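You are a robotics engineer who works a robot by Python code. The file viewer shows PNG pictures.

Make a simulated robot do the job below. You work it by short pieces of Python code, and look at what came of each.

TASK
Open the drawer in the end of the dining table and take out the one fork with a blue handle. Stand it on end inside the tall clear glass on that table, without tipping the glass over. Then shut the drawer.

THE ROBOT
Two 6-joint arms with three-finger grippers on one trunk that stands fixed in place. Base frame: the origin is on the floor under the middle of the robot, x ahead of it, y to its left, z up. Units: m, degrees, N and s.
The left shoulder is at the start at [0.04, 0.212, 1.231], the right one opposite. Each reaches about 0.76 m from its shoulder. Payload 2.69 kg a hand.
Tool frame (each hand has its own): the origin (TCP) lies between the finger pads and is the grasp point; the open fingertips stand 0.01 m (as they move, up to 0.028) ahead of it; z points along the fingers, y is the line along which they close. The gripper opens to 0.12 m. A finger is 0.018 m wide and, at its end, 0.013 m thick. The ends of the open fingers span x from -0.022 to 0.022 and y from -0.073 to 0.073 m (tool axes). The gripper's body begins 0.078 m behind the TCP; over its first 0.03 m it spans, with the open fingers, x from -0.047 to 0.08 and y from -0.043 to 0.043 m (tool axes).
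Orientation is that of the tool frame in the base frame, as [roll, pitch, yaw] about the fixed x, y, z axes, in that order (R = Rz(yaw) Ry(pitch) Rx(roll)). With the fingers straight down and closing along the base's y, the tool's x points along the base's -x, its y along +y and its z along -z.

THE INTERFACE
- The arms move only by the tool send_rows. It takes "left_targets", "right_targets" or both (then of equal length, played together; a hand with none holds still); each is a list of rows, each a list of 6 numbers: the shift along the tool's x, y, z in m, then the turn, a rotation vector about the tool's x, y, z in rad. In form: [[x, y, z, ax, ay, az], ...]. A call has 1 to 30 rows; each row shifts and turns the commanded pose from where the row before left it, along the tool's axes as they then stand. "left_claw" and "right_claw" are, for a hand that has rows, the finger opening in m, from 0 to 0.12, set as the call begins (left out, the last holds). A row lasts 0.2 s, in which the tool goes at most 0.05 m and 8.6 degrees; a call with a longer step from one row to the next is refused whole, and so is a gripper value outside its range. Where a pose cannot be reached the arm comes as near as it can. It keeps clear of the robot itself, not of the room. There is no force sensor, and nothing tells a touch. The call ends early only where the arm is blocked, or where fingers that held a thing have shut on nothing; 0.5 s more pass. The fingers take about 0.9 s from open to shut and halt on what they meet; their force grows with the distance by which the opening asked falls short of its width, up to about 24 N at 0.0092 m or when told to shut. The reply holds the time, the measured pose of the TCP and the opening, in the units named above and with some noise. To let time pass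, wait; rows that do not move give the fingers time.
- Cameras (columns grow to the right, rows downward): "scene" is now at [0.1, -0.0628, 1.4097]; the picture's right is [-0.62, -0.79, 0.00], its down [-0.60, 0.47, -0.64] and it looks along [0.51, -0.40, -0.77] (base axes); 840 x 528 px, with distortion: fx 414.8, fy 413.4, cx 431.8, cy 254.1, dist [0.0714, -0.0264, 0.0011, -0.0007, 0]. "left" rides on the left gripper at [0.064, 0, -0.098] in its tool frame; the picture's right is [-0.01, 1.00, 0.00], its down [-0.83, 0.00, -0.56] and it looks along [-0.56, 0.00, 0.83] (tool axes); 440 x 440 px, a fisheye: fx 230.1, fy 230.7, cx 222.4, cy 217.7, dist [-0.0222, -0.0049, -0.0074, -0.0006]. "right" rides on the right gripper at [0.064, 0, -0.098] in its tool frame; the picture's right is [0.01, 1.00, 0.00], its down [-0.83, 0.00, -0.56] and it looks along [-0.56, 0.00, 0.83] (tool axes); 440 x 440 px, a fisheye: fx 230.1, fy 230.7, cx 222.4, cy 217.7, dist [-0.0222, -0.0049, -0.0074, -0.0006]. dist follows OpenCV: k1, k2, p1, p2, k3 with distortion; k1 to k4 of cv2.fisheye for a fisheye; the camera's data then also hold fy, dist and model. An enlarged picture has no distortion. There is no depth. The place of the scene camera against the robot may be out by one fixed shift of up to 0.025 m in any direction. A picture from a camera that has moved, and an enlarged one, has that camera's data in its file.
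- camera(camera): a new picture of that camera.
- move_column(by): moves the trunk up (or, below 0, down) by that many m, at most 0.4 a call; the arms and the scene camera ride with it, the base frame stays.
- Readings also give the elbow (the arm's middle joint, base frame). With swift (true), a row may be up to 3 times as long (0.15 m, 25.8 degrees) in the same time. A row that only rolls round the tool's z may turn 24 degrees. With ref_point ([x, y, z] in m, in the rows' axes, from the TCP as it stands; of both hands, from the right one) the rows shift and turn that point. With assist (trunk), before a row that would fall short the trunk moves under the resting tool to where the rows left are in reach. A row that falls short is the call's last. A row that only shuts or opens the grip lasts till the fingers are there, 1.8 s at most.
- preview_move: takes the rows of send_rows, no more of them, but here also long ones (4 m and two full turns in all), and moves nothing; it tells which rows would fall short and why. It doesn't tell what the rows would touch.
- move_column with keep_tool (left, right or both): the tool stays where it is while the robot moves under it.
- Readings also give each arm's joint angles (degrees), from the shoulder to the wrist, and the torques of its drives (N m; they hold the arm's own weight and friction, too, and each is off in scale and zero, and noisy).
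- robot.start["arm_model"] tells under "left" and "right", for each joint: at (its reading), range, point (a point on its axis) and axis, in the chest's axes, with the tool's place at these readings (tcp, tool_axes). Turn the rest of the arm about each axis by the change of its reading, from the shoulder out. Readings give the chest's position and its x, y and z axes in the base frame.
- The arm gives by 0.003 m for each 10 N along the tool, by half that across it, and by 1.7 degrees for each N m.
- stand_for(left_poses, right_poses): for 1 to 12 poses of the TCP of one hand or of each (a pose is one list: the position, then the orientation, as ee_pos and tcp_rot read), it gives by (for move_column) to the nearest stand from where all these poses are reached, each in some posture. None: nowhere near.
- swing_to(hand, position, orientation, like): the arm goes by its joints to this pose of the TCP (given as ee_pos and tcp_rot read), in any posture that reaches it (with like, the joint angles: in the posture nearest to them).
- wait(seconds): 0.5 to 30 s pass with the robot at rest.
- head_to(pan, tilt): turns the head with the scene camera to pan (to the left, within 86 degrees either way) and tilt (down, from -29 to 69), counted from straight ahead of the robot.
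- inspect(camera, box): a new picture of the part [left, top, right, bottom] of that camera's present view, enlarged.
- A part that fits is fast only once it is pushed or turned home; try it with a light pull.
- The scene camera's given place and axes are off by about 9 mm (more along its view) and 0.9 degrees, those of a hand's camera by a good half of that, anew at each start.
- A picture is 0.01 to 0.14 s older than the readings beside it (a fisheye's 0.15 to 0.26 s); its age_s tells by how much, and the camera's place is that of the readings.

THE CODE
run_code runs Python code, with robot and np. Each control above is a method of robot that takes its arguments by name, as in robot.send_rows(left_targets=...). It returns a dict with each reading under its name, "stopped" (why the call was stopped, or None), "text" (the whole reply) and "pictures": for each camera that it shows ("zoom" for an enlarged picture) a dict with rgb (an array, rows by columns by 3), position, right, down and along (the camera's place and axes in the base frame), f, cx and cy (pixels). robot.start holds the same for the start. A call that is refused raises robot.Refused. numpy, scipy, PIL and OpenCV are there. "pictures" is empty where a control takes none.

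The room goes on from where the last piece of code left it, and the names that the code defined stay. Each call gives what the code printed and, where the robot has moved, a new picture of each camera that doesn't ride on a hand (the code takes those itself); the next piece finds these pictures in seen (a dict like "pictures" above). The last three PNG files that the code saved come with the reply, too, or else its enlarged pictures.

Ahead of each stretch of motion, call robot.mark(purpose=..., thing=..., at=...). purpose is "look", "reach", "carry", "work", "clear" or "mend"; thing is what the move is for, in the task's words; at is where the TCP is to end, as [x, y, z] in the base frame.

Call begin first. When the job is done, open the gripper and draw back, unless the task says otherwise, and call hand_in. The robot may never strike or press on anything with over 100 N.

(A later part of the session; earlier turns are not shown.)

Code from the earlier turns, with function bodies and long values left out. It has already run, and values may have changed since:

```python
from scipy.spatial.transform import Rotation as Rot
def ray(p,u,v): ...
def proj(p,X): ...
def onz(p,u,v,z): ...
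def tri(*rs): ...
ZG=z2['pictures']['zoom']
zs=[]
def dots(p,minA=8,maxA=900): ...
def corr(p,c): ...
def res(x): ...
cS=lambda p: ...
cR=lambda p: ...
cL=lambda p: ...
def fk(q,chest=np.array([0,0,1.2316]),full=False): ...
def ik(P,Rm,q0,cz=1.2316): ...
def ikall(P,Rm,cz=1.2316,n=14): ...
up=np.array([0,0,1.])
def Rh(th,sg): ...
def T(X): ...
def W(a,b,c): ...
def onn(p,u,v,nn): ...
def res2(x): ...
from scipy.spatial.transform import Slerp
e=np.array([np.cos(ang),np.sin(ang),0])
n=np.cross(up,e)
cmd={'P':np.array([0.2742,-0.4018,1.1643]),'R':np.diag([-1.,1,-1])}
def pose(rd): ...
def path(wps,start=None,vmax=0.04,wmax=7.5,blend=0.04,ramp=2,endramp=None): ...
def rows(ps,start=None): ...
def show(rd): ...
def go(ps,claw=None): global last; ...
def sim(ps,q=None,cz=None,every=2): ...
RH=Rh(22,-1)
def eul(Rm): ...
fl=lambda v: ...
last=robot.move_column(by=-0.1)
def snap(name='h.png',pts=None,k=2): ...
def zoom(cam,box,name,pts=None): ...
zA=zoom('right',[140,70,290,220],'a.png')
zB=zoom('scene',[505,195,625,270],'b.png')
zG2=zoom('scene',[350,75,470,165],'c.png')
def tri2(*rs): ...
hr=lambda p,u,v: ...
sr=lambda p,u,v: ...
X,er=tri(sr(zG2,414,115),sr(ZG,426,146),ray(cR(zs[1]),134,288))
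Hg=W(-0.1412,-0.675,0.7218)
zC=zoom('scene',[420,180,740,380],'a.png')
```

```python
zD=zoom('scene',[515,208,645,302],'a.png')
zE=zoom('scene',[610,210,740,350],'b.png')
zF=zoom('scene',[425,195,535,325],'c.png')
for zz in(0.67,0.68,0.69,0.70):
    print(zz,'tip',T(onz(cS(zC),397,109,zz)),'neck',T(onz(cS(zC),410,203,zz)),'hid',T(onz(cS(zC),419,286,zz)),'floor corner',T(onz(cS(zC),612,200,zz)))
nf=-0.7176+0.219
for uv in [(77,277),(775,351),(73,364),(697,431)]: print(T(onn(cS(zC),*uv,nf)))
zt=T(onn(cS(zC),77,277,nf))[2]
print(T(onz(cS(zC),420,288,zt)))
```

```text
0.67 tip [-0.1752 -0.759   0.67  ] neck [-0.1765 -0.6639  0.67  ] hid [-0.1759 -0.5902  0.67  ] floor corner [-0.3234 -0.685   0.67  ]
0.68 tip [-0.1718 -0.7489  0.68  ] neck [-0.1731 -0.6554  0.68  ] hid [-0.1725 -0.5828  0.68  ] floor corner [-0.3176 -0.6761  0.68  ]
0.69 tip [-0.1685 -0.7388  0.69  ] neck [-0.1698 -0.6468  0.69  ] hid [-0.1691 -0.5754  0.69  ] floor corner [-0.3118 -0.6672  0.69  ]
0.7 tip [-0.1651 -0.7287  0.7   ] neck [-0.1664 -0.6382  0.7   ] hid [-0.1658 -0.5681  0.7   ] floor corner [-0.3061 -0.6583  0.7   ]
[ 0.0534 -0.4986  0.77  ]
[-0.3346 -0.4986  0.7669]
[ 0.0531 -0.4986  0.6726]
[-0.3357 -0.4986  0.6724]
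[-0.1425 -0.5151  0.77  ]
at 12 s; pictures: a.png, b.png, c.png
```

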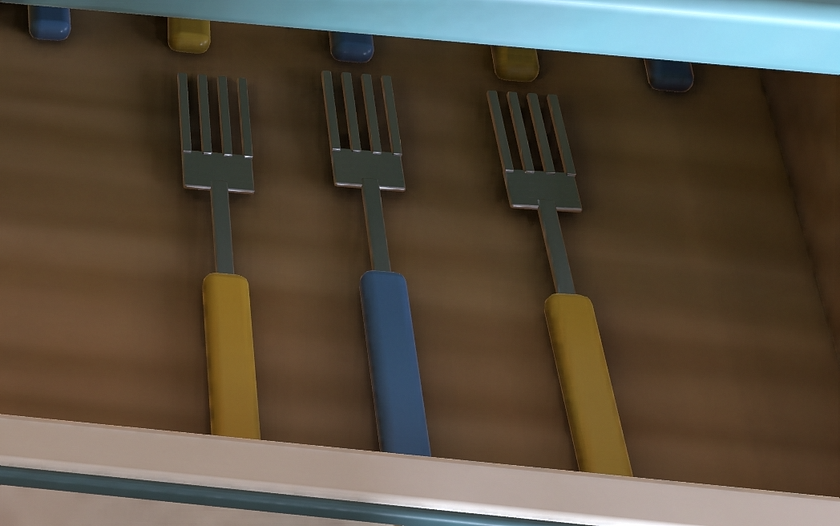

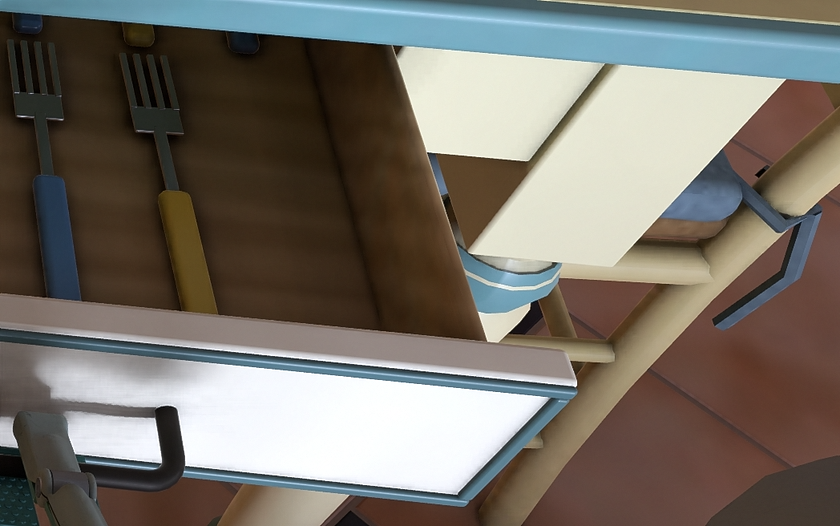

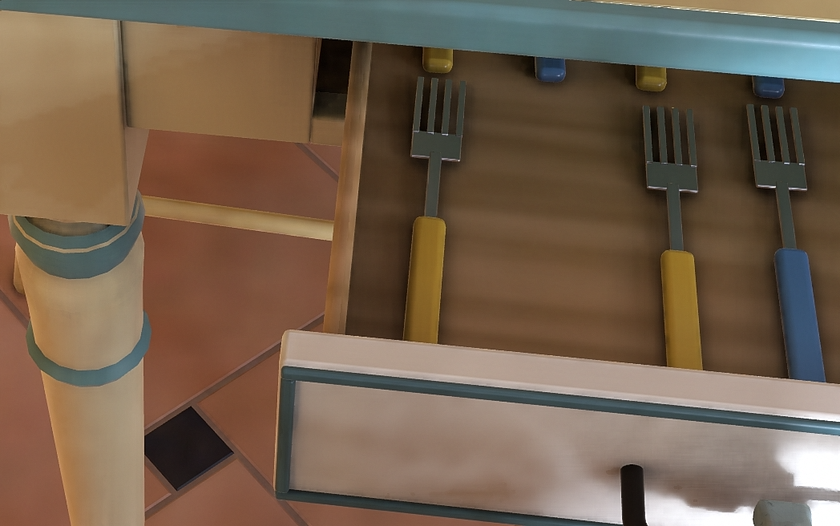

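```python
def boxpts(xr,yr,zr,st=0.006):
    g=[np.linspace(a,b,max(2,int(abs(b-a)/st)+1)) for a,b in (xr,yr,zr)]
    G=np.stack(np.meshgrid(*g,indexing='ij'),-1);m=np.zeros(G.shape[:3],bool)
    m[[0,-1]]=True;m[:,[0,-1]]=True;m[:,:,[0,-1]]=True
    return G[m]
def grip_pts(w):
    P=[]
    for sg,hx in((1,0.022),(-1,0.010)):
        P.append(boxpts((-hx,hx),(sg*w/2,sg*(w/2+0.013)),(-0.012,0.028)))
        for t in np.linspace(0,1,8):
            y=(w/2+0.012)*(1-t)+0.034*t;zz=-0.018*(1-t)-0.078*t
            P.append(boxpts((-hx-.002,hx+.002),(sg*(y-0.009),sg*(y+0.009)),(zz-0.008,zz+0.008)))
    P.append(boxpts((-0.047,0.082),(-0.043,0.043),(-0.125,-0.078),0.01))
    P.append(boxpts((-0.06,0.06),(-0.05,0.05),(-0.27,-0.108),0.015))
    return np.vstack(P)
def env(d):
    return {'top':((-0.56,0.278),(-2,-0.670),(0.771,0.807)),
     'front':((-0.337,0.055),(-0.736+d,-0.7156+d),(0.67,0.771)),
     'bar':((-0.20,-0.08),(-0.690+d,-0.680+d),(0.715,0.725)),
     'sideL':((0.033,0.047),(-1.2+d,-0.73+d),(0.67,0.762)),'sideR':((-0.329,-0.314),(-1.2+d,-0.73+d),(0.67,0.762)),
     'floor':((-0.33,0.05),(-1.2+d,-0.73+d),(0.67,0.682)),
     'glass':((0.148-.036,0.148+.036),(-0.7824-.036,-0.7824+.036),(0.8,0.916))}
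BT=np.stack([e,n,up])
def clear(ps,pts,E,start=None,sub=3):
    prev=start or (cmd['P'],cmd['R']);out={k:(9,0) for k in E}
    for i,(p,Rm) in enumerate(ps):
        sl=Slerp([0,1],Rot.from_matrix([prev[1],Rm]))
        for t in np.arange(1,sub+1)/sub:
            X=((prev[0]*(1-t)+p*t)+pts@sl(t).as_matrix().T)@BT.T
            for k,b in E.items():
                b=np.array(b);dd=np.linalg.norm(np.maximum(0,np.maximum(b[:,0]-X,X-b[:,1])),axis=1).min()
                if dd<out[k][0]: out[k]=(round(float(dd),4),i)
        prev=(p,Rm)
    return out
DO=0.219
Rd=np.stack([n,np.cross(-up,n),-up],1)
mix=lambda A,B,t:Slerp([0,1],Rot.from_matrix([A,B]))(t).as_matrix()
wps=[(Hg-0.045*RH[:,2],RH),(W(-0.152,-0.44,0.83),mix(RH,Rd,0.45)),(W(-0.164,-0.545,0.835),mix(RH,Rd,0.9)),(W(-0.168,-0.572,0.785),Rd)]
ps=path(wps,vmax=0.03,wmax=8,blend=0.03,ramp=1)
q=sim(ps,every=1);print(clear(ps,grip_pts(0.038),env(DO)));print(robot.preview_move(right_targets=rows(ps))['text'])
```

```text
0 [-0.141 -0.469  0.723] [-43.  20.   0. 115. -62. -50.   7.] 0.0 elb [-0.31 -0.13  0.91] wr [-0.14 -0.26  0.81]
1 [-0.141 -0.498  0.726] [-40.  25.   0. 113. -56. -51.   7.] 0.0 elb [-0.31 -0.16  0.91] wr [-0.14 -0.29  0.81]
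2 [-0.141 -0.527  0.729] [-36.  29.   0. 111. -51. -52.   6.] 0.0 elb [-0.32 -0.19  0.91] wr [-0.14 -0.32  0.81]
3 [-0.141 -0.555  0.731] [-33.  33.   0. 108. -47. -51.   6.] 0.0 elb [-0.31 -0.21  0.91] wr [-0.14 -0.35  0.81]
4 [-0.141 -0.584  0.734] [-29.  36.   0. 104. -43. -50.   5.] 0.0 elb [-0.31 -0.24  0.91] wr [-0.14 -0.38  0.82]
5 [-0.141 -0.611  0.737] [-25.  39.   0. 100. -39. -49.   4.] 0.0 elb [-0.3  -0.26  0.91] wr [-0.14 -0.41  0.82]
6 [-0.142 -0.618  0.744] [-24.  40.   0. 101. -34. -51.   3.] 0.0 elb [-0.3  -0.26  0.92] wr [-0.14 -0.42  0.83]
7 [-0.143 -0.6    0.754] [-26.  42.   0. 108. -29. -59.   3.] 0.0 elb [-0.31 -0.27  0.92] wr [-0.13 -0.4   0.85]
8 [-0.144 -0.574  0.767] [-29.  43.   0. 117. -24. -69.   5.] 0.0 elb [-0.32 -0.26  0.93] wr [-0.12 -0.38  0.88]
9 [-0.146 -0.548  0.779] [-31.  45.   0. 125. -19. -79.   8.] 0.0 elb [-0.33 -0.27  0.94] wr [-0.11 -0.37  0.9 ]
10 [-0.147 -0.522  0.791] [-32.  47.   0. 132. -15. -88.  12.] 0.0 elb [-0.33 -0.27  0.95] wr [-0.11 -0.35  0.92]
11 [-0.149 -0.496  0.803] [-32.  48.   0. 139. -10. -97.  17.] 0.0 elb [-0.33 -0.28  0.95] wr [-0.1  -0.34  0.95]
12 [-0.15  -0.47   0.816] [ -31.   49.    0.  144.   -5. -106.   21.] 0.0282 elb [-0.33 -0.28  0.95] wr [-0.1  -0.33  0.97]
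13 [-0.152 -0.453  0.826] [ -25.   48.    0.  144.    2. -113.   25.] 0.1062 elb [-0.32 -0.29  0.94] wr [-0.08 -0.34  0.98]
14 [-0.154 -0.455  0.83 ] [ -25.   63.    0.  144.   22. -111.   45.] 0.0909 elb [-0.33 -0.34  1.  ] wr [-0.09 -0.36  1.  ]
15 [-0.155 -0.47   0.831] [-36.  90.   0. 144.  37. -92.  74.] 0.0225 elb [-0.31 -0.4   1.11] wr [-0.1  -0.37  1.02]
16 [-0.157 -0.487  0.832] [-30.  90.   0. 137.  47. -89.  72.] 0.0606 elb [-0.31 -0.4   1.12] wr [-0.09 -0.4   1.02]
17 [-0.159 -0.503  0.833] [-25.  90.   0. 129.  56. -85.  69.] 0.0864 elb [-0.31 -0.4   1.12] wr [-0.09 -0.44  1.03]
18 [-0.161 -0.52   0.834] [-22.  90.   0. 120.  65. -82.  64.] 0.0976 elb [-0.31 -0.4   1.12] wr [-0.1  -0.48  1.04]
19 [-0.163 -0.536  0.833] [-19.  90.   0. 111.  73. -79.  59.] 0.0906 elb [-0.31 -0.4   1.12] wr [-0.11 -0.52  1.04]
20 [-0.165 -0.551  0.821] [-21.  90.   0. 102.  80. -73.  54.] 0.0586 elb [-0.31 -0.4   1.12] wr [-0.14 -0.55  1.04]
21 [-0.167 -0.565  0.798] [-25.  90.   0.  95.  85. -65.  50.] 0.0017 elb [-0.31 -0.4   1.12] wr [-0.16 -0.56  1.02]
22 [-0.168 -0.572  0.785] [-11.  77.   0.  90.  76. -79.  45.] 0.0 elb [-0.31 -0.39  1.06] wr [-0.17 -0.57  1.01]
{'top': (0.0164, 6), 'front': (0.0, 0), 'bar': (0.0, 1), 'sideL': (0.1058, 8), 'sideR': (0.0908, 4), 'floor': (0.0037, 1), 'glass': (0.2568, 22)}
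right hand would fall short: row 13, 14, 18 (row 13: joint 3 at its end (1 is at the shoulder); short by 0.009 m and 2.0 degrees; another posture of the arm reaches the last pose; with assist the robot looks for a place from which the rows are in reach)
at 12 s; pictures: scene
```

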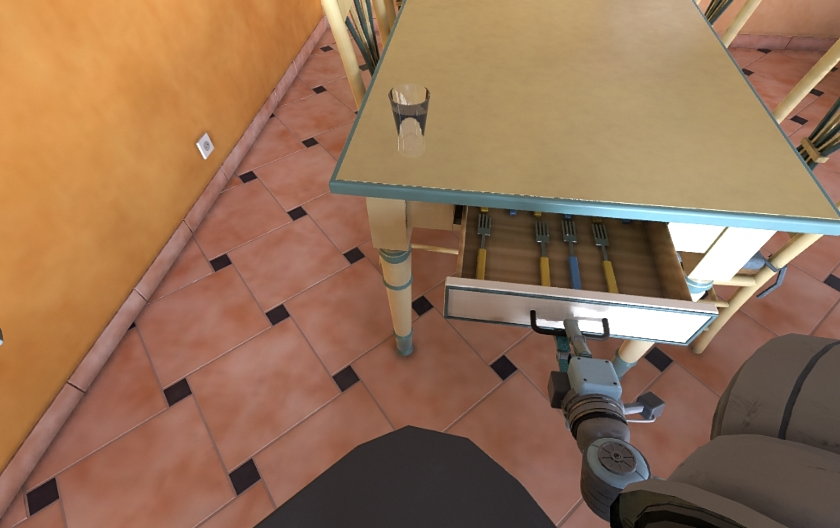

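```python
Ho=cmd['P'].copy()
G=W(0.148,-0.7824,0)
def Rg(psi,tilt=0):
    a=np.radians(psi);zz=-n*np.cos(a)+e*np.sin(a);return np.stack([up,np.cross(zz,up),zz],1)
for cz in(1.131,1.19):
    print('cz',cz)
    for zz in(0.711,0.785,0.83): print(' fork',zz,[q.round() for q in ikall(W(-0.169,-0.58,zz),Rd,cz,8)])
    for psi in(0,25,45):
        for zz in(1.11,0.98): print(' glass',psi,zz,[q.round() for q in ikall(G+zz*up-0.02*Rg(psi)[:,2],Rg(psi),cz,10)])
```

```text
cz 1.131
 fork 0.711 [array([  -1.,   58.,    0.,   77., -121.,   83., -146.]), array([ -1.,  58.,   0.,  77.,  59., -83.,  34.])]
 fork 0.785 [array([  -7.,   73.,    0.,   88., -106.,   82., -137.]), array([ -7.,  73.,   0.,  88.,  74., -82.,  43.]), array([ -46.,  107.,    0.,   88.,  -71.,   45., -138.])]
 fork 0.83 []
 glass 0 1.11 [array([ 53.,  10.,   0.,  76., 133.,  55.,  39.]), array([  53.,   10.,    0.,   76.,  -47.,  -55., -141.])]
 glass 0 0.98 [array([ 42.,   9.,   0.,  66., 116.,  44.,  64.]), array([  42.,    9.,    0.,   66.,  -64.,  -44., -116.])]
 glass 25 1.11 [array([  44.,   28.,    0.,   88.,    1.,  -46., -161.])]
 glass 25 0.98 [array([  31.,   25.,    0.,   79.,  -14.,  -25., -146.])]
 glass 45 1.11 [array([  44.,   40.,    0.,   79., -131.,   36.,  -12.])]
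 glass 45 0.98 [array([  32.,   36.,    0.,   69., -107.,   19.,  -40.])]
cz 1.19
 fork 0.711 [array([   4.,   49.,    0.,   64., -130.,   78., -155.]), array([  4.,  49.,   0.,  64.,  50., -78.,  25.])]
 fork 0.785 [array([  -2.,   61.,    0.,   80., -118.,   83., -144.]), array([ -2.,  61.,   0.,  80.,  62., -83.,  36.])]
 fork 0.83 [array([  -5.,   70.,    0.,   86., -110.,   83., -139.]), array([ -6.,  70.,   0.,  86.,  71., -83.,  41.]), array([ -53.,  110.,    0.,   86.,  -65.,   39., -141.])]
 glass 0 1.11 [array([ 47.,  10.,   0.,  74., 127.,  50.,  48.]), array([  47.,   10.,    0.,   74.,  -53.,  -50., -132.])]
 glass 0 0.98 [array([ 41.,   8.,   0.,  54., 102.,  40.,  83.]), array([ 40.,   8.,   0.,  54., -78., -40., -97.])]
 glass 25 1.11 [array([  37.,   27.,    0.,   86.,   -4.,  -37., -155.])]
 glass 25 0.98 [array([ 29.,  22.,   0.,  69., 147.,  15.,  51.]), array([  29.,   22.,    0.,   69.,  -33.,  -15., -129.])]
 glass 45 1.11 [array([  37.,   39.,    0.,   77., -125.,   28.,  -18.])]
 glass 45 0.98 [array([ 31.,  32.,   0.,  58., -73.,  17., -79.])]
at 12 s; pictures: none, as the robot has not moved
```

```python
b1=Ho-0.042*RH[:,2]
psA=path([(b1,RH)],vmax=0.02,ramp=1)
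qa=sim(psA);print(clear(psA[-1:]+[(b1+0.06*up,RH)],grip_pts(0.038),env(DO),start=psA[-1],sub=10))
st=(b1+0.06*up,RH)
wps=[(W(-0.145,-0.47,0.83),mix(RH,Rd,0.3)),(W(-0.158,-0.555,0.825),mix(RH,Rd,0.75)),(W(-0.168,-0.58,0.775),Rd)]
ps=path(wps,start=st,vmax=0.03,wmax=8,blend=0.04,ramp=1)
q=sim(ps,q=qa,cz=1.191,every=1);print(clear(ps,grip_pts(0.038),env(DO),start=st))
```

```text
0 [-0.141 -0.449  0.724] [-45.  16.   0. 116. -66. -49.   8.] 0.0 elb [-0.31 -0.11  0.91] wr [-0.14 -0.24  0.81]
2 [-0.141 -0.423  0.735] [-49.  12.   0. 120. -69. -48.   7.] 0.0 elb [-0.31 -0.08  0.92] wr [-0.14 -0.22  0.82]
3 [-0.141 -0.416  0.738] [-50.  11.   0. 121. -70. -47.   7.] 0.0 elb [-0.31 -0.07  0.93] wr [-0.14 -0.21  0.82]
{'top': (0.216, 1), 'front': (0.0426, 1), 'bar': (0.023, 0), 'sideL': (0.1702, 1), 'sideR': (0.1689, 0), 'floor': (0.0809, 0), 'glass': (0.3803, 1)}
0 [-0.142 -0.422  0.801] [-49.  12.   0. 124. -64. -51.   4.] 0.0 elb [-0.31 -0.08  0.98] wr [-0.13 -0.22  0.89]
1 [-0.143 -0.435  0.809] [-46.  16.   0. 128. -52. -60.  -0.] 0.0 elb [-0.31 -0.1   0.98] wr [-0.12 -0.24  0.91]
2 [-0.143 -0.448  0.817] [-42.  21.   0. 132. -41. -70.  -1.] 0.0 elb [-0.31 -0.13  0.97] wr [-0.11 -0.26  0.93]
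3 [-0.144 -0.461  0.824] [-38.  27.   0. 135. -31. -81.   3.] 0.0 elb [-0.31 -0.17  0.97] wr [-0.1  -0.29  0.96]
4 [-0.146 -0.474  0.828] [-34.  34.   0. 135. -20. -90.   9.] 0.0 elb [-0.32 -0.22  0.97] wr [-0.1  -0.32  0.97]
5 [-0.148 -0.488  0.829] [-30.  42.   0. 134.  -9. -96.  18.] 0.0 elb [-0.32 -0.26  0.99] wr [-0.1  -0.34  0.99]
6 [-0.15  -0.501  0.828] [-26.  49.   0. 131.   4. -97.  27.] 0.0 elb [-0.32 -0.29  1.01] wr [-0.1  -0.37  1.  ]
7 [-0.152 -0.515  0.827] [-23.  56.   0. 127.  16. -96.  36.] 0.0 elb [-0.32 -0.32  1.03] wr [-0.1  -0.4   1.01]
8 [-0.154 -0.528  0.827] [-21.  62.   0. 122.  27. -92.  42.] 0.0 elb [-0.32 -0.34  1.05] wr [-0.1  -0.43  1.02]
9 [-0.156 -0.541  0.825] [-18.  65.   0. 116.  37. -89.  45.] 0.0 elb [-0.32 -0.36  1.07] wr [-0.11 -0.47  1.03]
10 [-0.158 -0.553  0.82 ] [-15.  66.   0. 109.  45. -86.  45.] 0.0 elb [-0.32 -0.36  1.07] wr [-0.12 -0.5   1.03]
11 [-0.161 -0.562  0.81 ] [-12.  65.   0. 101.  50. -84.  43.] 0.0 elb [-0.31 -0.37  1.07] wr [-0.13 -0.52  1.02]
12 [-0.164 -0.569  0.796] [ -8.  63.   0.  93.  55. -83.  40.] 0.0 elb [-0.3  -0.37  1.06] wr [-0.14 -0.55  1.01]
13 [-0.167 -0.576  0.782] [ -3.  60.   0.  83.  58. -83.  37.] 0.0 elb [-0.29 -0.37  1.04] wr [-0.16 -0.57  1.  ]
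14 [-0.168 -0.58   0.775] [ -1.  59.   0.  78.  60. -83.  35.] 0.0 elb [-0.28 -0.37  1.04] wr [-0.17 -0.58  1.  ]
{'top': (0.063, 14), 'front': (0.0117, 7), 'bar': (0.0441, 0), 'sideL': (0.1497, 7), 'sideR': (0.1085, 14), 'floor': (0.065, 14), 'glass': (0.2482, 12)}
at 12 s; pictures: none, as the robot has not moved
```

```python
robot.mark(purpose='clear',thing='drawer handle',at=fl(b1))
go([(Ho,RH)]*2+psA,claw=0.038)
assert not last['stopped'] and last['right_grip_width']>0.035
robot.mark(purpose='reach',thing='fork with a blue handle',at=fl(W(-0.169,-0.58,0.712)))
last=robot.move_column(by=0.06);cmd['P']=cmd['P']+0.06*up;show(last)
assert not last['stopped'] and np.linalg.norm(pose(last)[0]-cmd['P'])<0.006
wps=[(W(-0.145,-0.47,0.838),mix(RH,Rd,0.3)),(W(-0.158,-0.555,0.832),mix(RH,Rd,0.75)),(W(-0.168,-0.58,0.765),Rd)]
ps=path(wps,vmax=0.03,wmax=8,blend=0.04,ramp=1)
c=clear(ps,grip_pts(0.038),env(DO));pv=robot.preview_move(right_targets=rows(ps))['text'];print(c,pv)
assert 'every row' in pv and min(v[0] for v in c.values())>0.012
go(ps)
R4=snap()
```

```text
stopped None | t 14.0 | T [-0.1432 -0.4152  0.7392] err mm [-2.   0.9  1.7] deg [-0.1   0.08 -0.19] | grip 0.0381 
  q [-50.9, 11.2, 0.0, 121.5, -70.3, -47.6, 7.0] tau [-1.8, 2.95, -0.16, 4.89, -0.9, -0.17, -0.08] chest [0.0007, -0.0011, 1.1322]
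stopped None | t 15.3 | T [-0.1409 -0.4161  0.7989] err mm [ 0.3 -0.   1.4] deg [-0.1   0.08 -0.19] | grip 0.0381 
  q [-50.9, 11.2, 0.0, 121.6, -70.3, -47.6, 6.9] tau [-3.1, 2.93, -0.45, 4.77, -0.93, -0.14, -0.09] chest [-0.0005, -0.0009, 1.1902]
{'top': (0.0561, 14), 'front': (0.0191, 7), 'bar': (0.0447, 0), 'sideL': (0.1528, 7), 'sideR': (0.1068, 14), 'floor': (0.055, 14), 'glass': (0.2482, 12)} every row is in reach
stopped None | t 19.2 | T [-0.1704 -0.5795  0.767 ] err mm [-2.4  0.5  2. ] deg [-0.  -0.3 -0.4] | grip 0.0381 
  q [-1.4, 58.1, 0.0, 77.2, 58.9, -81.8, 33.7] tau [5.6, 11.85, -0.02, 2.15, 0.08, 0.04, -0.08] chest [-0.0005, -0.0012, 1.1901]
at 19 s; pictures: scene, h.png
```

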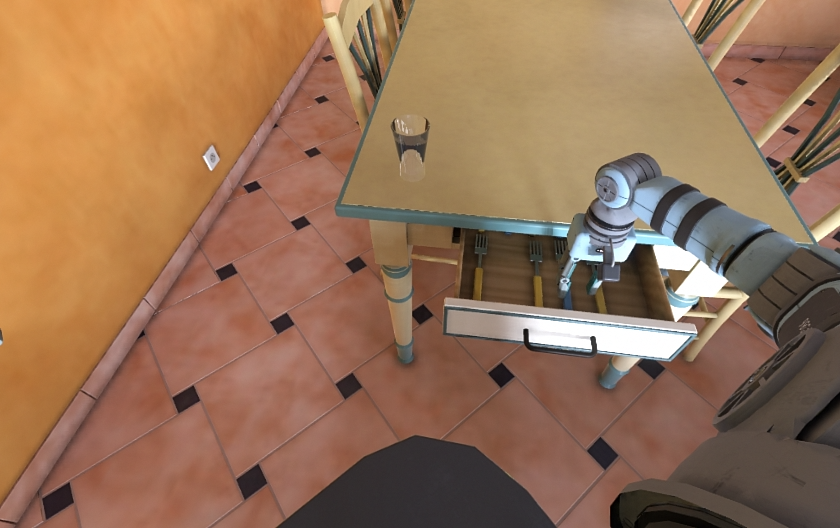

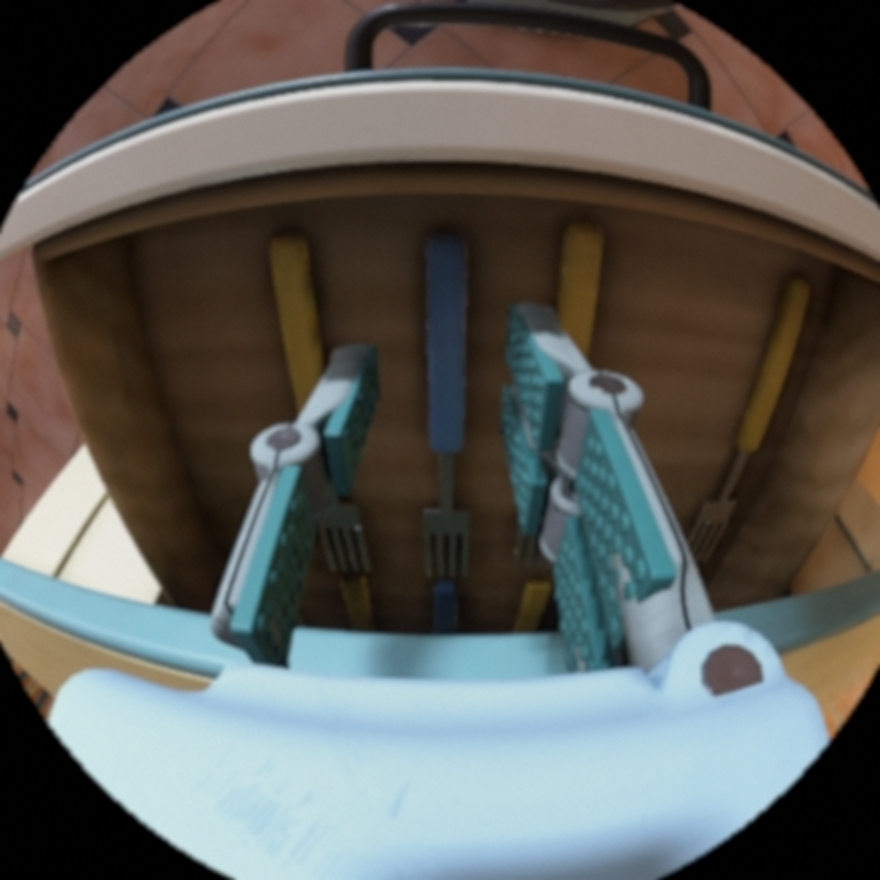

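```python
z1=zoom('right',[120,100,320,300],'a.png')
z2_=zoom('right',[300,130,440,290],'b.png')
z3=zoom('scene',[520,235,650,325],'c.png')
```

```text
at 19 s; pictures: a.png, b.png, c.png
```

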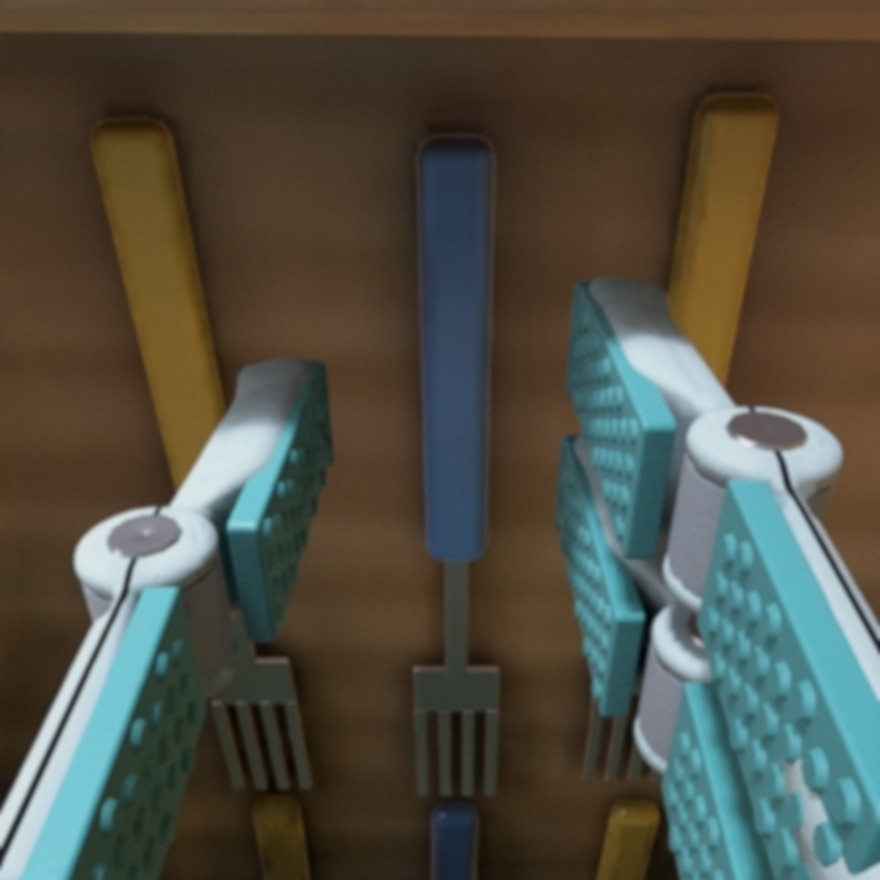

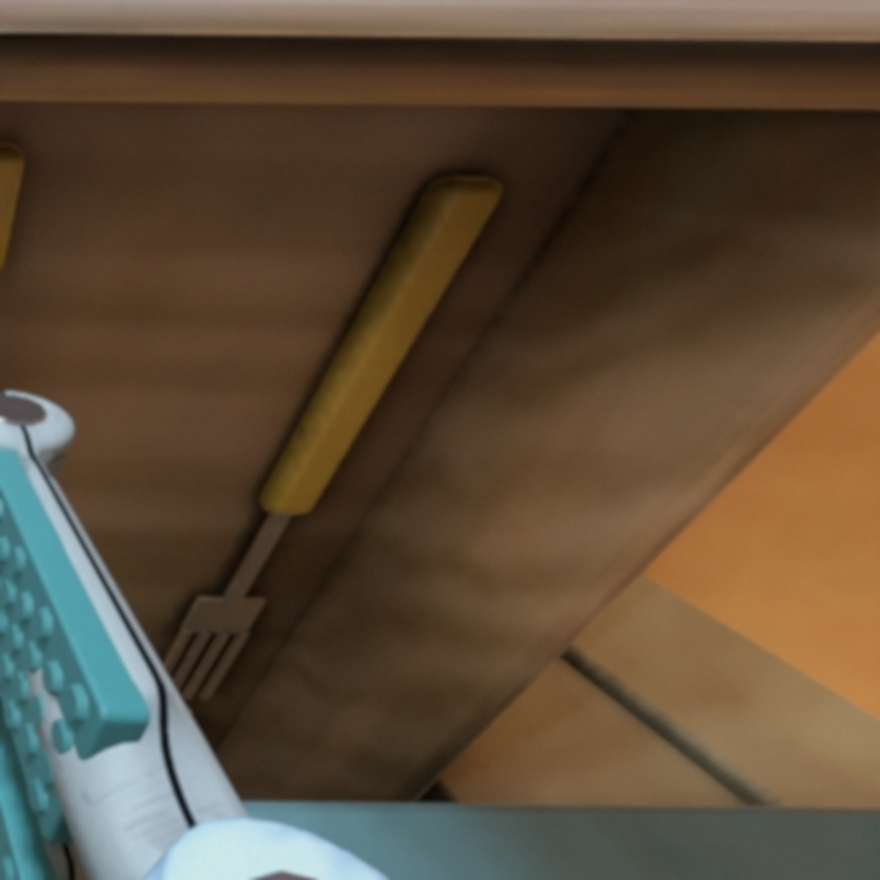

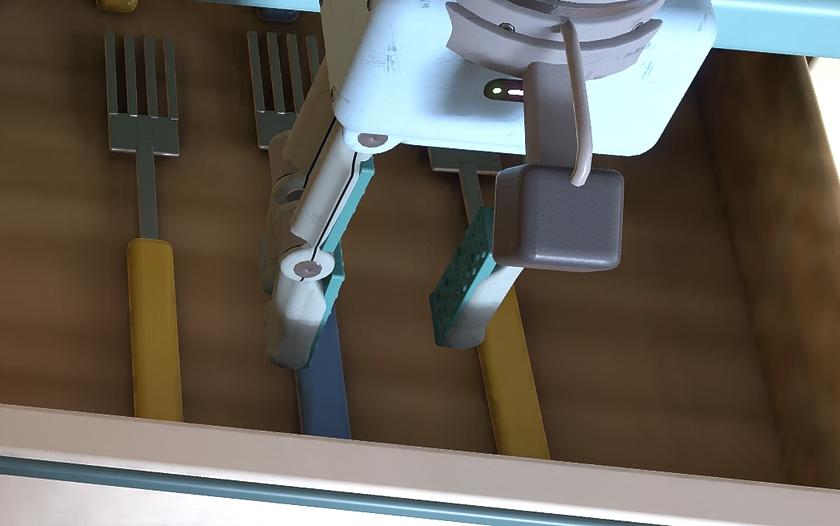

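```python
for nm,a,b in [('blue neck',hr(z1,456,560),sr(zD,381,271)),('blue head L',hr(z1,499,668),sr(zD,334,183)),('blue head R',hr(z1,414,668),sr(zD,405,188)),('blue tipL',hr(z1,490,795),sr(zD,326,72)),('blue tipR',hr(z1,422,794),sr(zD,386,76)),
 ('yR head L',hr(z1,290,659),sr(zD,510,205)),('yR tipR',hr(z1,239,786),sr(zD,552,95)),
 ('yL neck',hr(z2_,289,515),sr(zF,430,216)),('yL headL',hr(z2_,266,598),sr(zF,411,155)),('yL headR',hr(z2_,198,598),sr(zF,461,158)),('yL tip',hr(z2_,205,697),sr(zF,420,78))]:
    X,er=tri(a,b);print(nm,T(X),er)
def tri3(*rs):
    A=np.zeros((2,2));b=np.zeros(2)
    for o,d in rs:
        o=T(o)[[0,2]];d=T(d)[[0,2]];d=d/np.linalg.norm(d);M=np.eye(2)-np.outer(d,d);A+=M;b+=M@o
    return np.linalg.solve(A,b)
hz=lambda p,u,v,zz:T(onz(cR(p),(u-.5)/2,(v-.5)/2,zz))
for zz in(0.675,0.68,0.685,0.69): print(zz,'floor edges',hz(z2_,500,313,zz),hz(R4,150,380,zz),T(onz(cS(zE),345,190,zz)))
for zz in(0.688,0.693): print(zz,'end',hz(z1,456,138,zz),'neck',hz(z1,456,560,zz),'w',hz(z1,421,250,zz),hz(z1,492,250,zz),'tip',hz(z1,456,795,zz-.005))
Pm,Rm=pose(last)
for nm,a,b in [('single tip',hr(z1,325,364),sr(z3,437,346)),('double tip',hr(z1,575,286),sr(z3,308,366))]:
    X,er=tri(a,b);print(nm,Rm.T@(X-Pm),er)
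for (u,v),xx in [((325,364),0.009),((333,458),-0.009),((575,286),0.022),((566,392),0.004),((556,528),-0.022)]:
    o,d=hr(z1,u,v);o=Rm.T@(o-Pm);d=Rm.T@d;print(o+d*(xx-o[0])/d[0])
```

```text
blue neck [-0.1684 -0.646   0.691 ] [0.0009, 0.0009]
blue head L [-0.156  -0.6844  0.6901] [0.0007, 0.0007]
blue head R [-0.1803 -0.6861  0.6889] [0.0008, 0.0008]
blue tipL [-0.1568 -0.7363  0.6924] [0.0, 0.0]
blue tipR [-0.1785 -0.739   0.6902] [0.0001, 0.0001]
yR head L [-0.2163 -0.6857  0.6859] [0.0007, 0.0007]
yR tipR [-0.2387 -0.7426  0.6846] [0.0001, 0.0001]
yL neck [-0.0034 -0.6415  0.6957] [0.0007, 0.0007]
yL headL [ 0.0072 -0.6799  0.6936] [0.001, 0.001]
yL headR [-0.0165 -0.6806  0.6936] [0.0013, 0.0013]
yL tip [ 0.0054 -0.7325  0.694 ] [0.0005, 0.0005]
0.675 floor edges [ 0.0446 -0.5817  0.675 ] [-0.3306 -0.6114  0.675 ] [-0.3202 -0.6694  0.675 ]
0.68 floor edges [ 0.039 -0.58   0.68 ] [-0.3264 -0.6089  0.68  ] [-0.3173 -0.6651  0.68  ]
0.685 floor edges [ 0.0333 -0.5783  0.685 ] [-0.3222 -0.6064  0.685 ] [-0.3144 -0.6607  0.685 ]
0.69 floor edges [ 0.0277 -0.5766  0.69  ] [-0.3179 -0.6039  0.69  ] [-0.3116 -0.6563  0.69  ]
0.688 end [-0.1698 -0.5456  0.688 ] neck [-0.1686 -0.6471  0.688 ] w [-0.1768 -0.5671  0.688 ] [-0.1621 -0.567   0.688 ] tip [-0.1674 -0.7484  0.683 ]
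0.693 end [-0.1698 -0.5448  0.693 ] neck [-0.1687 -0.6434  0.693 ] w [-0.1767 -0.5657  0.693 ] [-0.1623 -0.5655  0.693 ] tip [-0.1675 -0.742   0.688 ]
single tip [ 0.0107 -0.0188  0.0234] [0.0006, 0.0006]
double tip [0.0217 0.0194 0.0253] [0.0012, 0.0012]
[ 0.009  -0.02    0.0282]
[-0.009  -0.0203  0.0296]
[0.022  0.019  0.0276]
[0.004  0.0191 0.0288]
[-0.022   0.0192  0.0274]
at 19 s; pictures: none, as the robot has not moved
```

```python
Fg=W(-0.1683,-0.578,0.7118)
robot.mark(purpose='reach',thing='fork with a blue handle',at=fl(Fg))
go(path([(Fg,Rd)],vmax=0.018,ramp=1,endramp=2))
R5=snap('a.png')
Pm,Rm=pose(last)
assert not last['stopped'] and abs(Pm[2]-0.7132)<0.002 and abs(T(Pm)[0]+0.1694)<0.003
go([(Fg,Rd)],claw=0.0)
R6=snap('b.png')
z4=zoom('right',[130,110,320,330],'c.png')
```

```text
stopped None | t 20.6 | T [-0.1688 -0.5773  0.7149] err mm [-0.5  0.7  3.1] deg [-0.  -0.3 -0.4] | grip 0.0381 
  q [3.0, 49.5, 0.0, 66.5, 50.9, -77.8, 26.5] tau [4.65, 9.96, -0.35, 1.62, 0.43, 0.11, -0.02] chest [-0.0004, 0.0009, 1.1916]
stopped None | t 21.3 | T [-0.1679 -0.575   0.7152] err mm [0.4 3.  3.4] deg [0. 0. 0.] | grip 0.0151 
  q [3.0, 49.5, 0.0, 66.6, 51.0, -77.9, 26.9] tau [4.23, 10.64, -0.03, 1.54, -0.06, 0.34, -0.06] chest [0.0, 0.0005, 1.1916]
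at 21 s; pictures: scene, a.png, b.png, c.png
```

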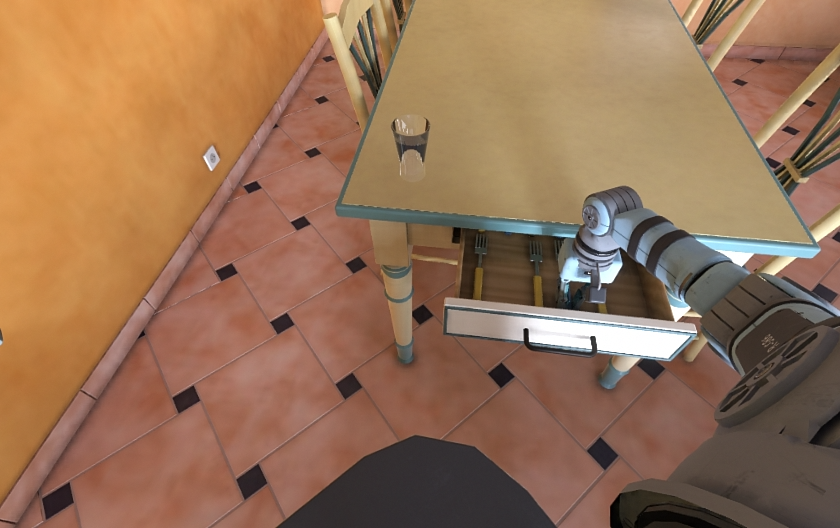

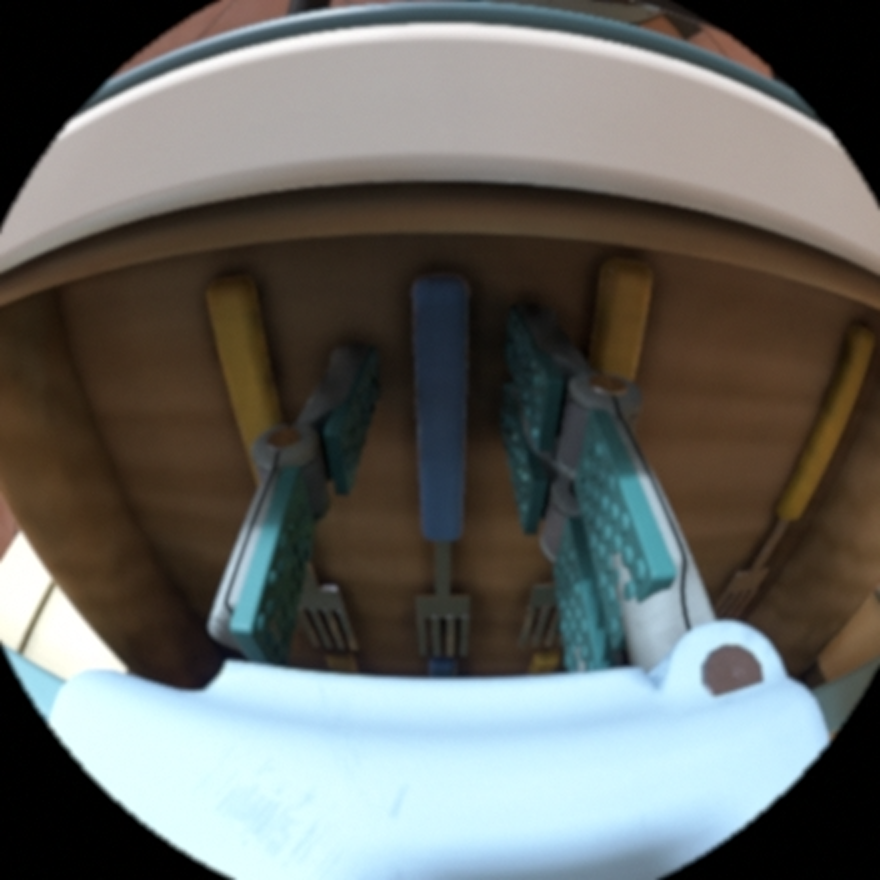

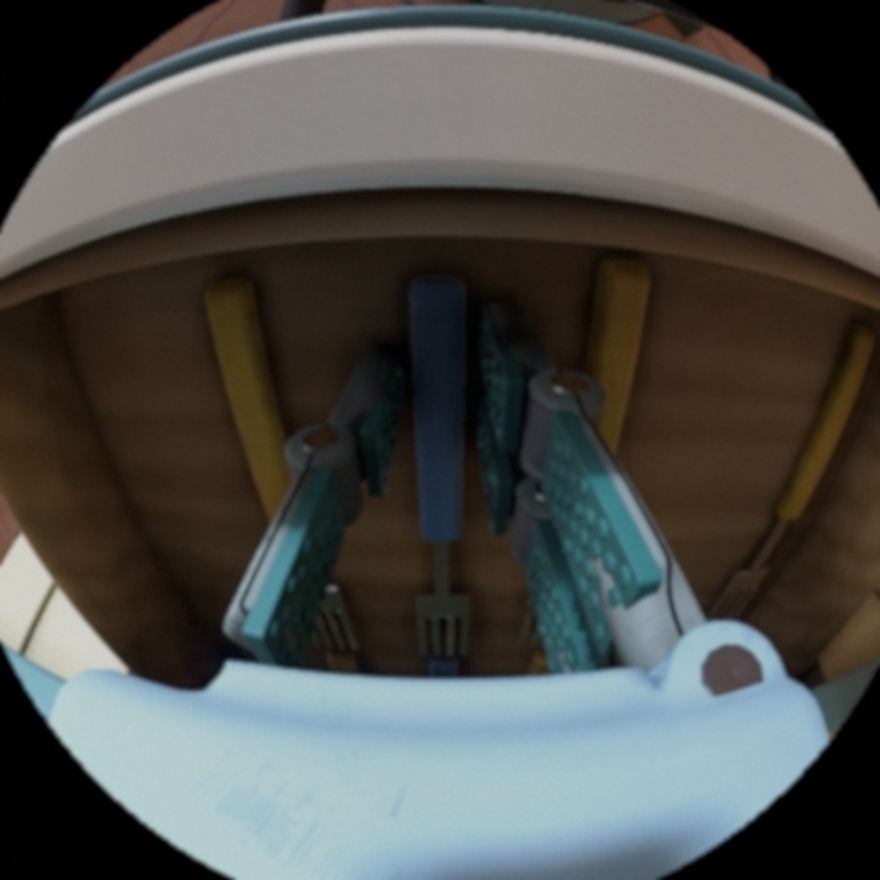

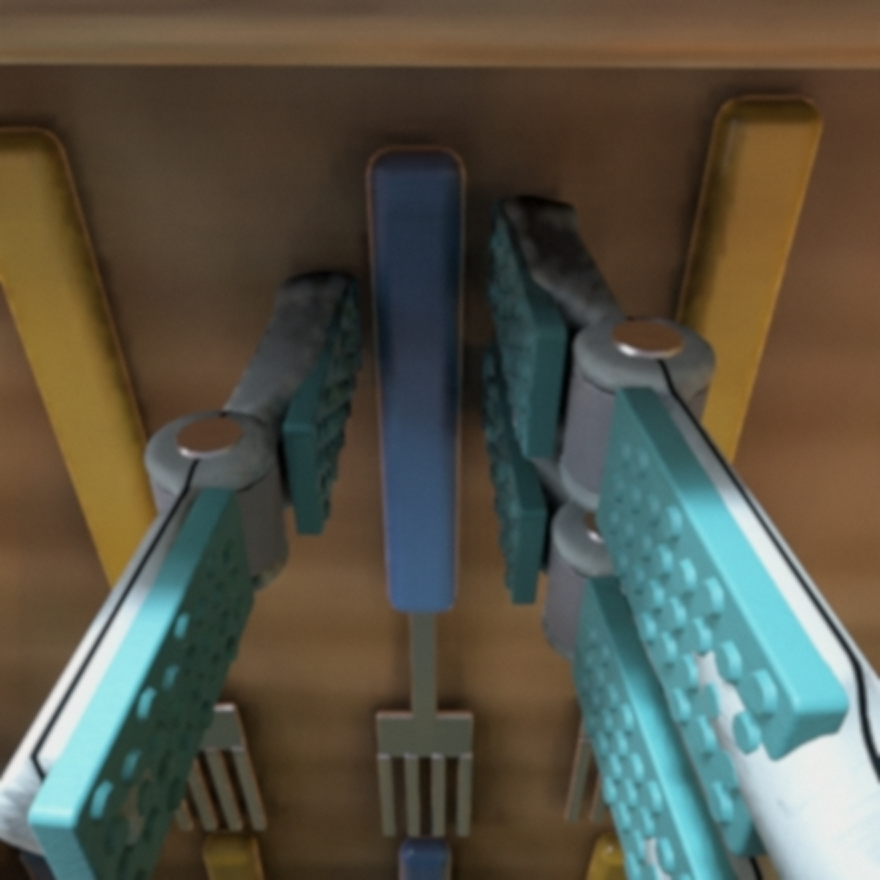

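```python
rr=robot.camera(camera='right');print(rr['text'])
z5=zoom('right',[130,110,320,330],'c.png');print(z5['age_s'])
for nm,a,b in [('end',hr(z1,456,138),hr(z4,416,151)),('neck',hr(z1,456,560),hr(z4,422,611)),('headL',hr(z1,499,668),hr(z4,473,714)),('headR',hr(z1,414,668),hr(z4,377,714)),('tip',hr(z1,456,795),hr(z4,426,837))]:
    X,er=tri(a,b);print(nm,T(X),er)
```

```text
taken
0.242
end [-0.1692 -0.5462  0.6851] [0.0006, 0.0006]
neck [-0.1681 -0.6472  0.688 ] [0.0005, 0.0005]
headL [-0.155  -0.6875  0.686 ] [0.0006, 0.0006]
headR [-0.1798 -0.6884  0.6854] [0.0006, 0.0006]
tip [-0.1669 -0.7395  0.69  ] [0.0006, 0.0006]
at 21 s; pictures: c.png
```

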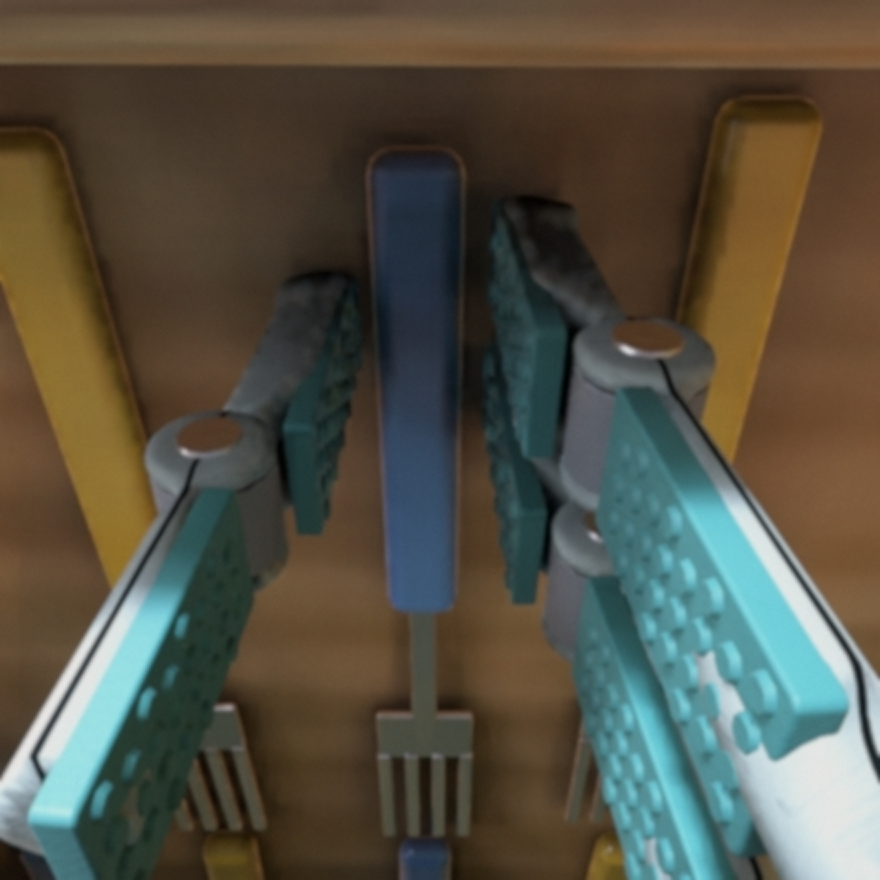

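```python
last=robot.wait(seconds=0.5);show(last)
z5=zoom('right',[130,110,320,330],'a.png')
z6=zoom('right',[175,125,275,225],'b.png')
z7=zoom('scene',[535,260,635,325],'c.png')
```

```text
stopped None | t 21.8 | T [-0.1679 -0.575   0.7152] err mm [0.4 3.  3.4] deg [-0.1 -0.   0. ] | grip 0.0151 
  q [3.0, 49.4, 0.0, 66.6, 51.0, -77.8, 26.9] tau [4.38, 10.23, -0.15, 1.09, -0.1, 0.17, -0.06] chest [0.0, 0.0006, 1.1916]
at 22 s; pictures: scene, a.png, b.png, c.png
```

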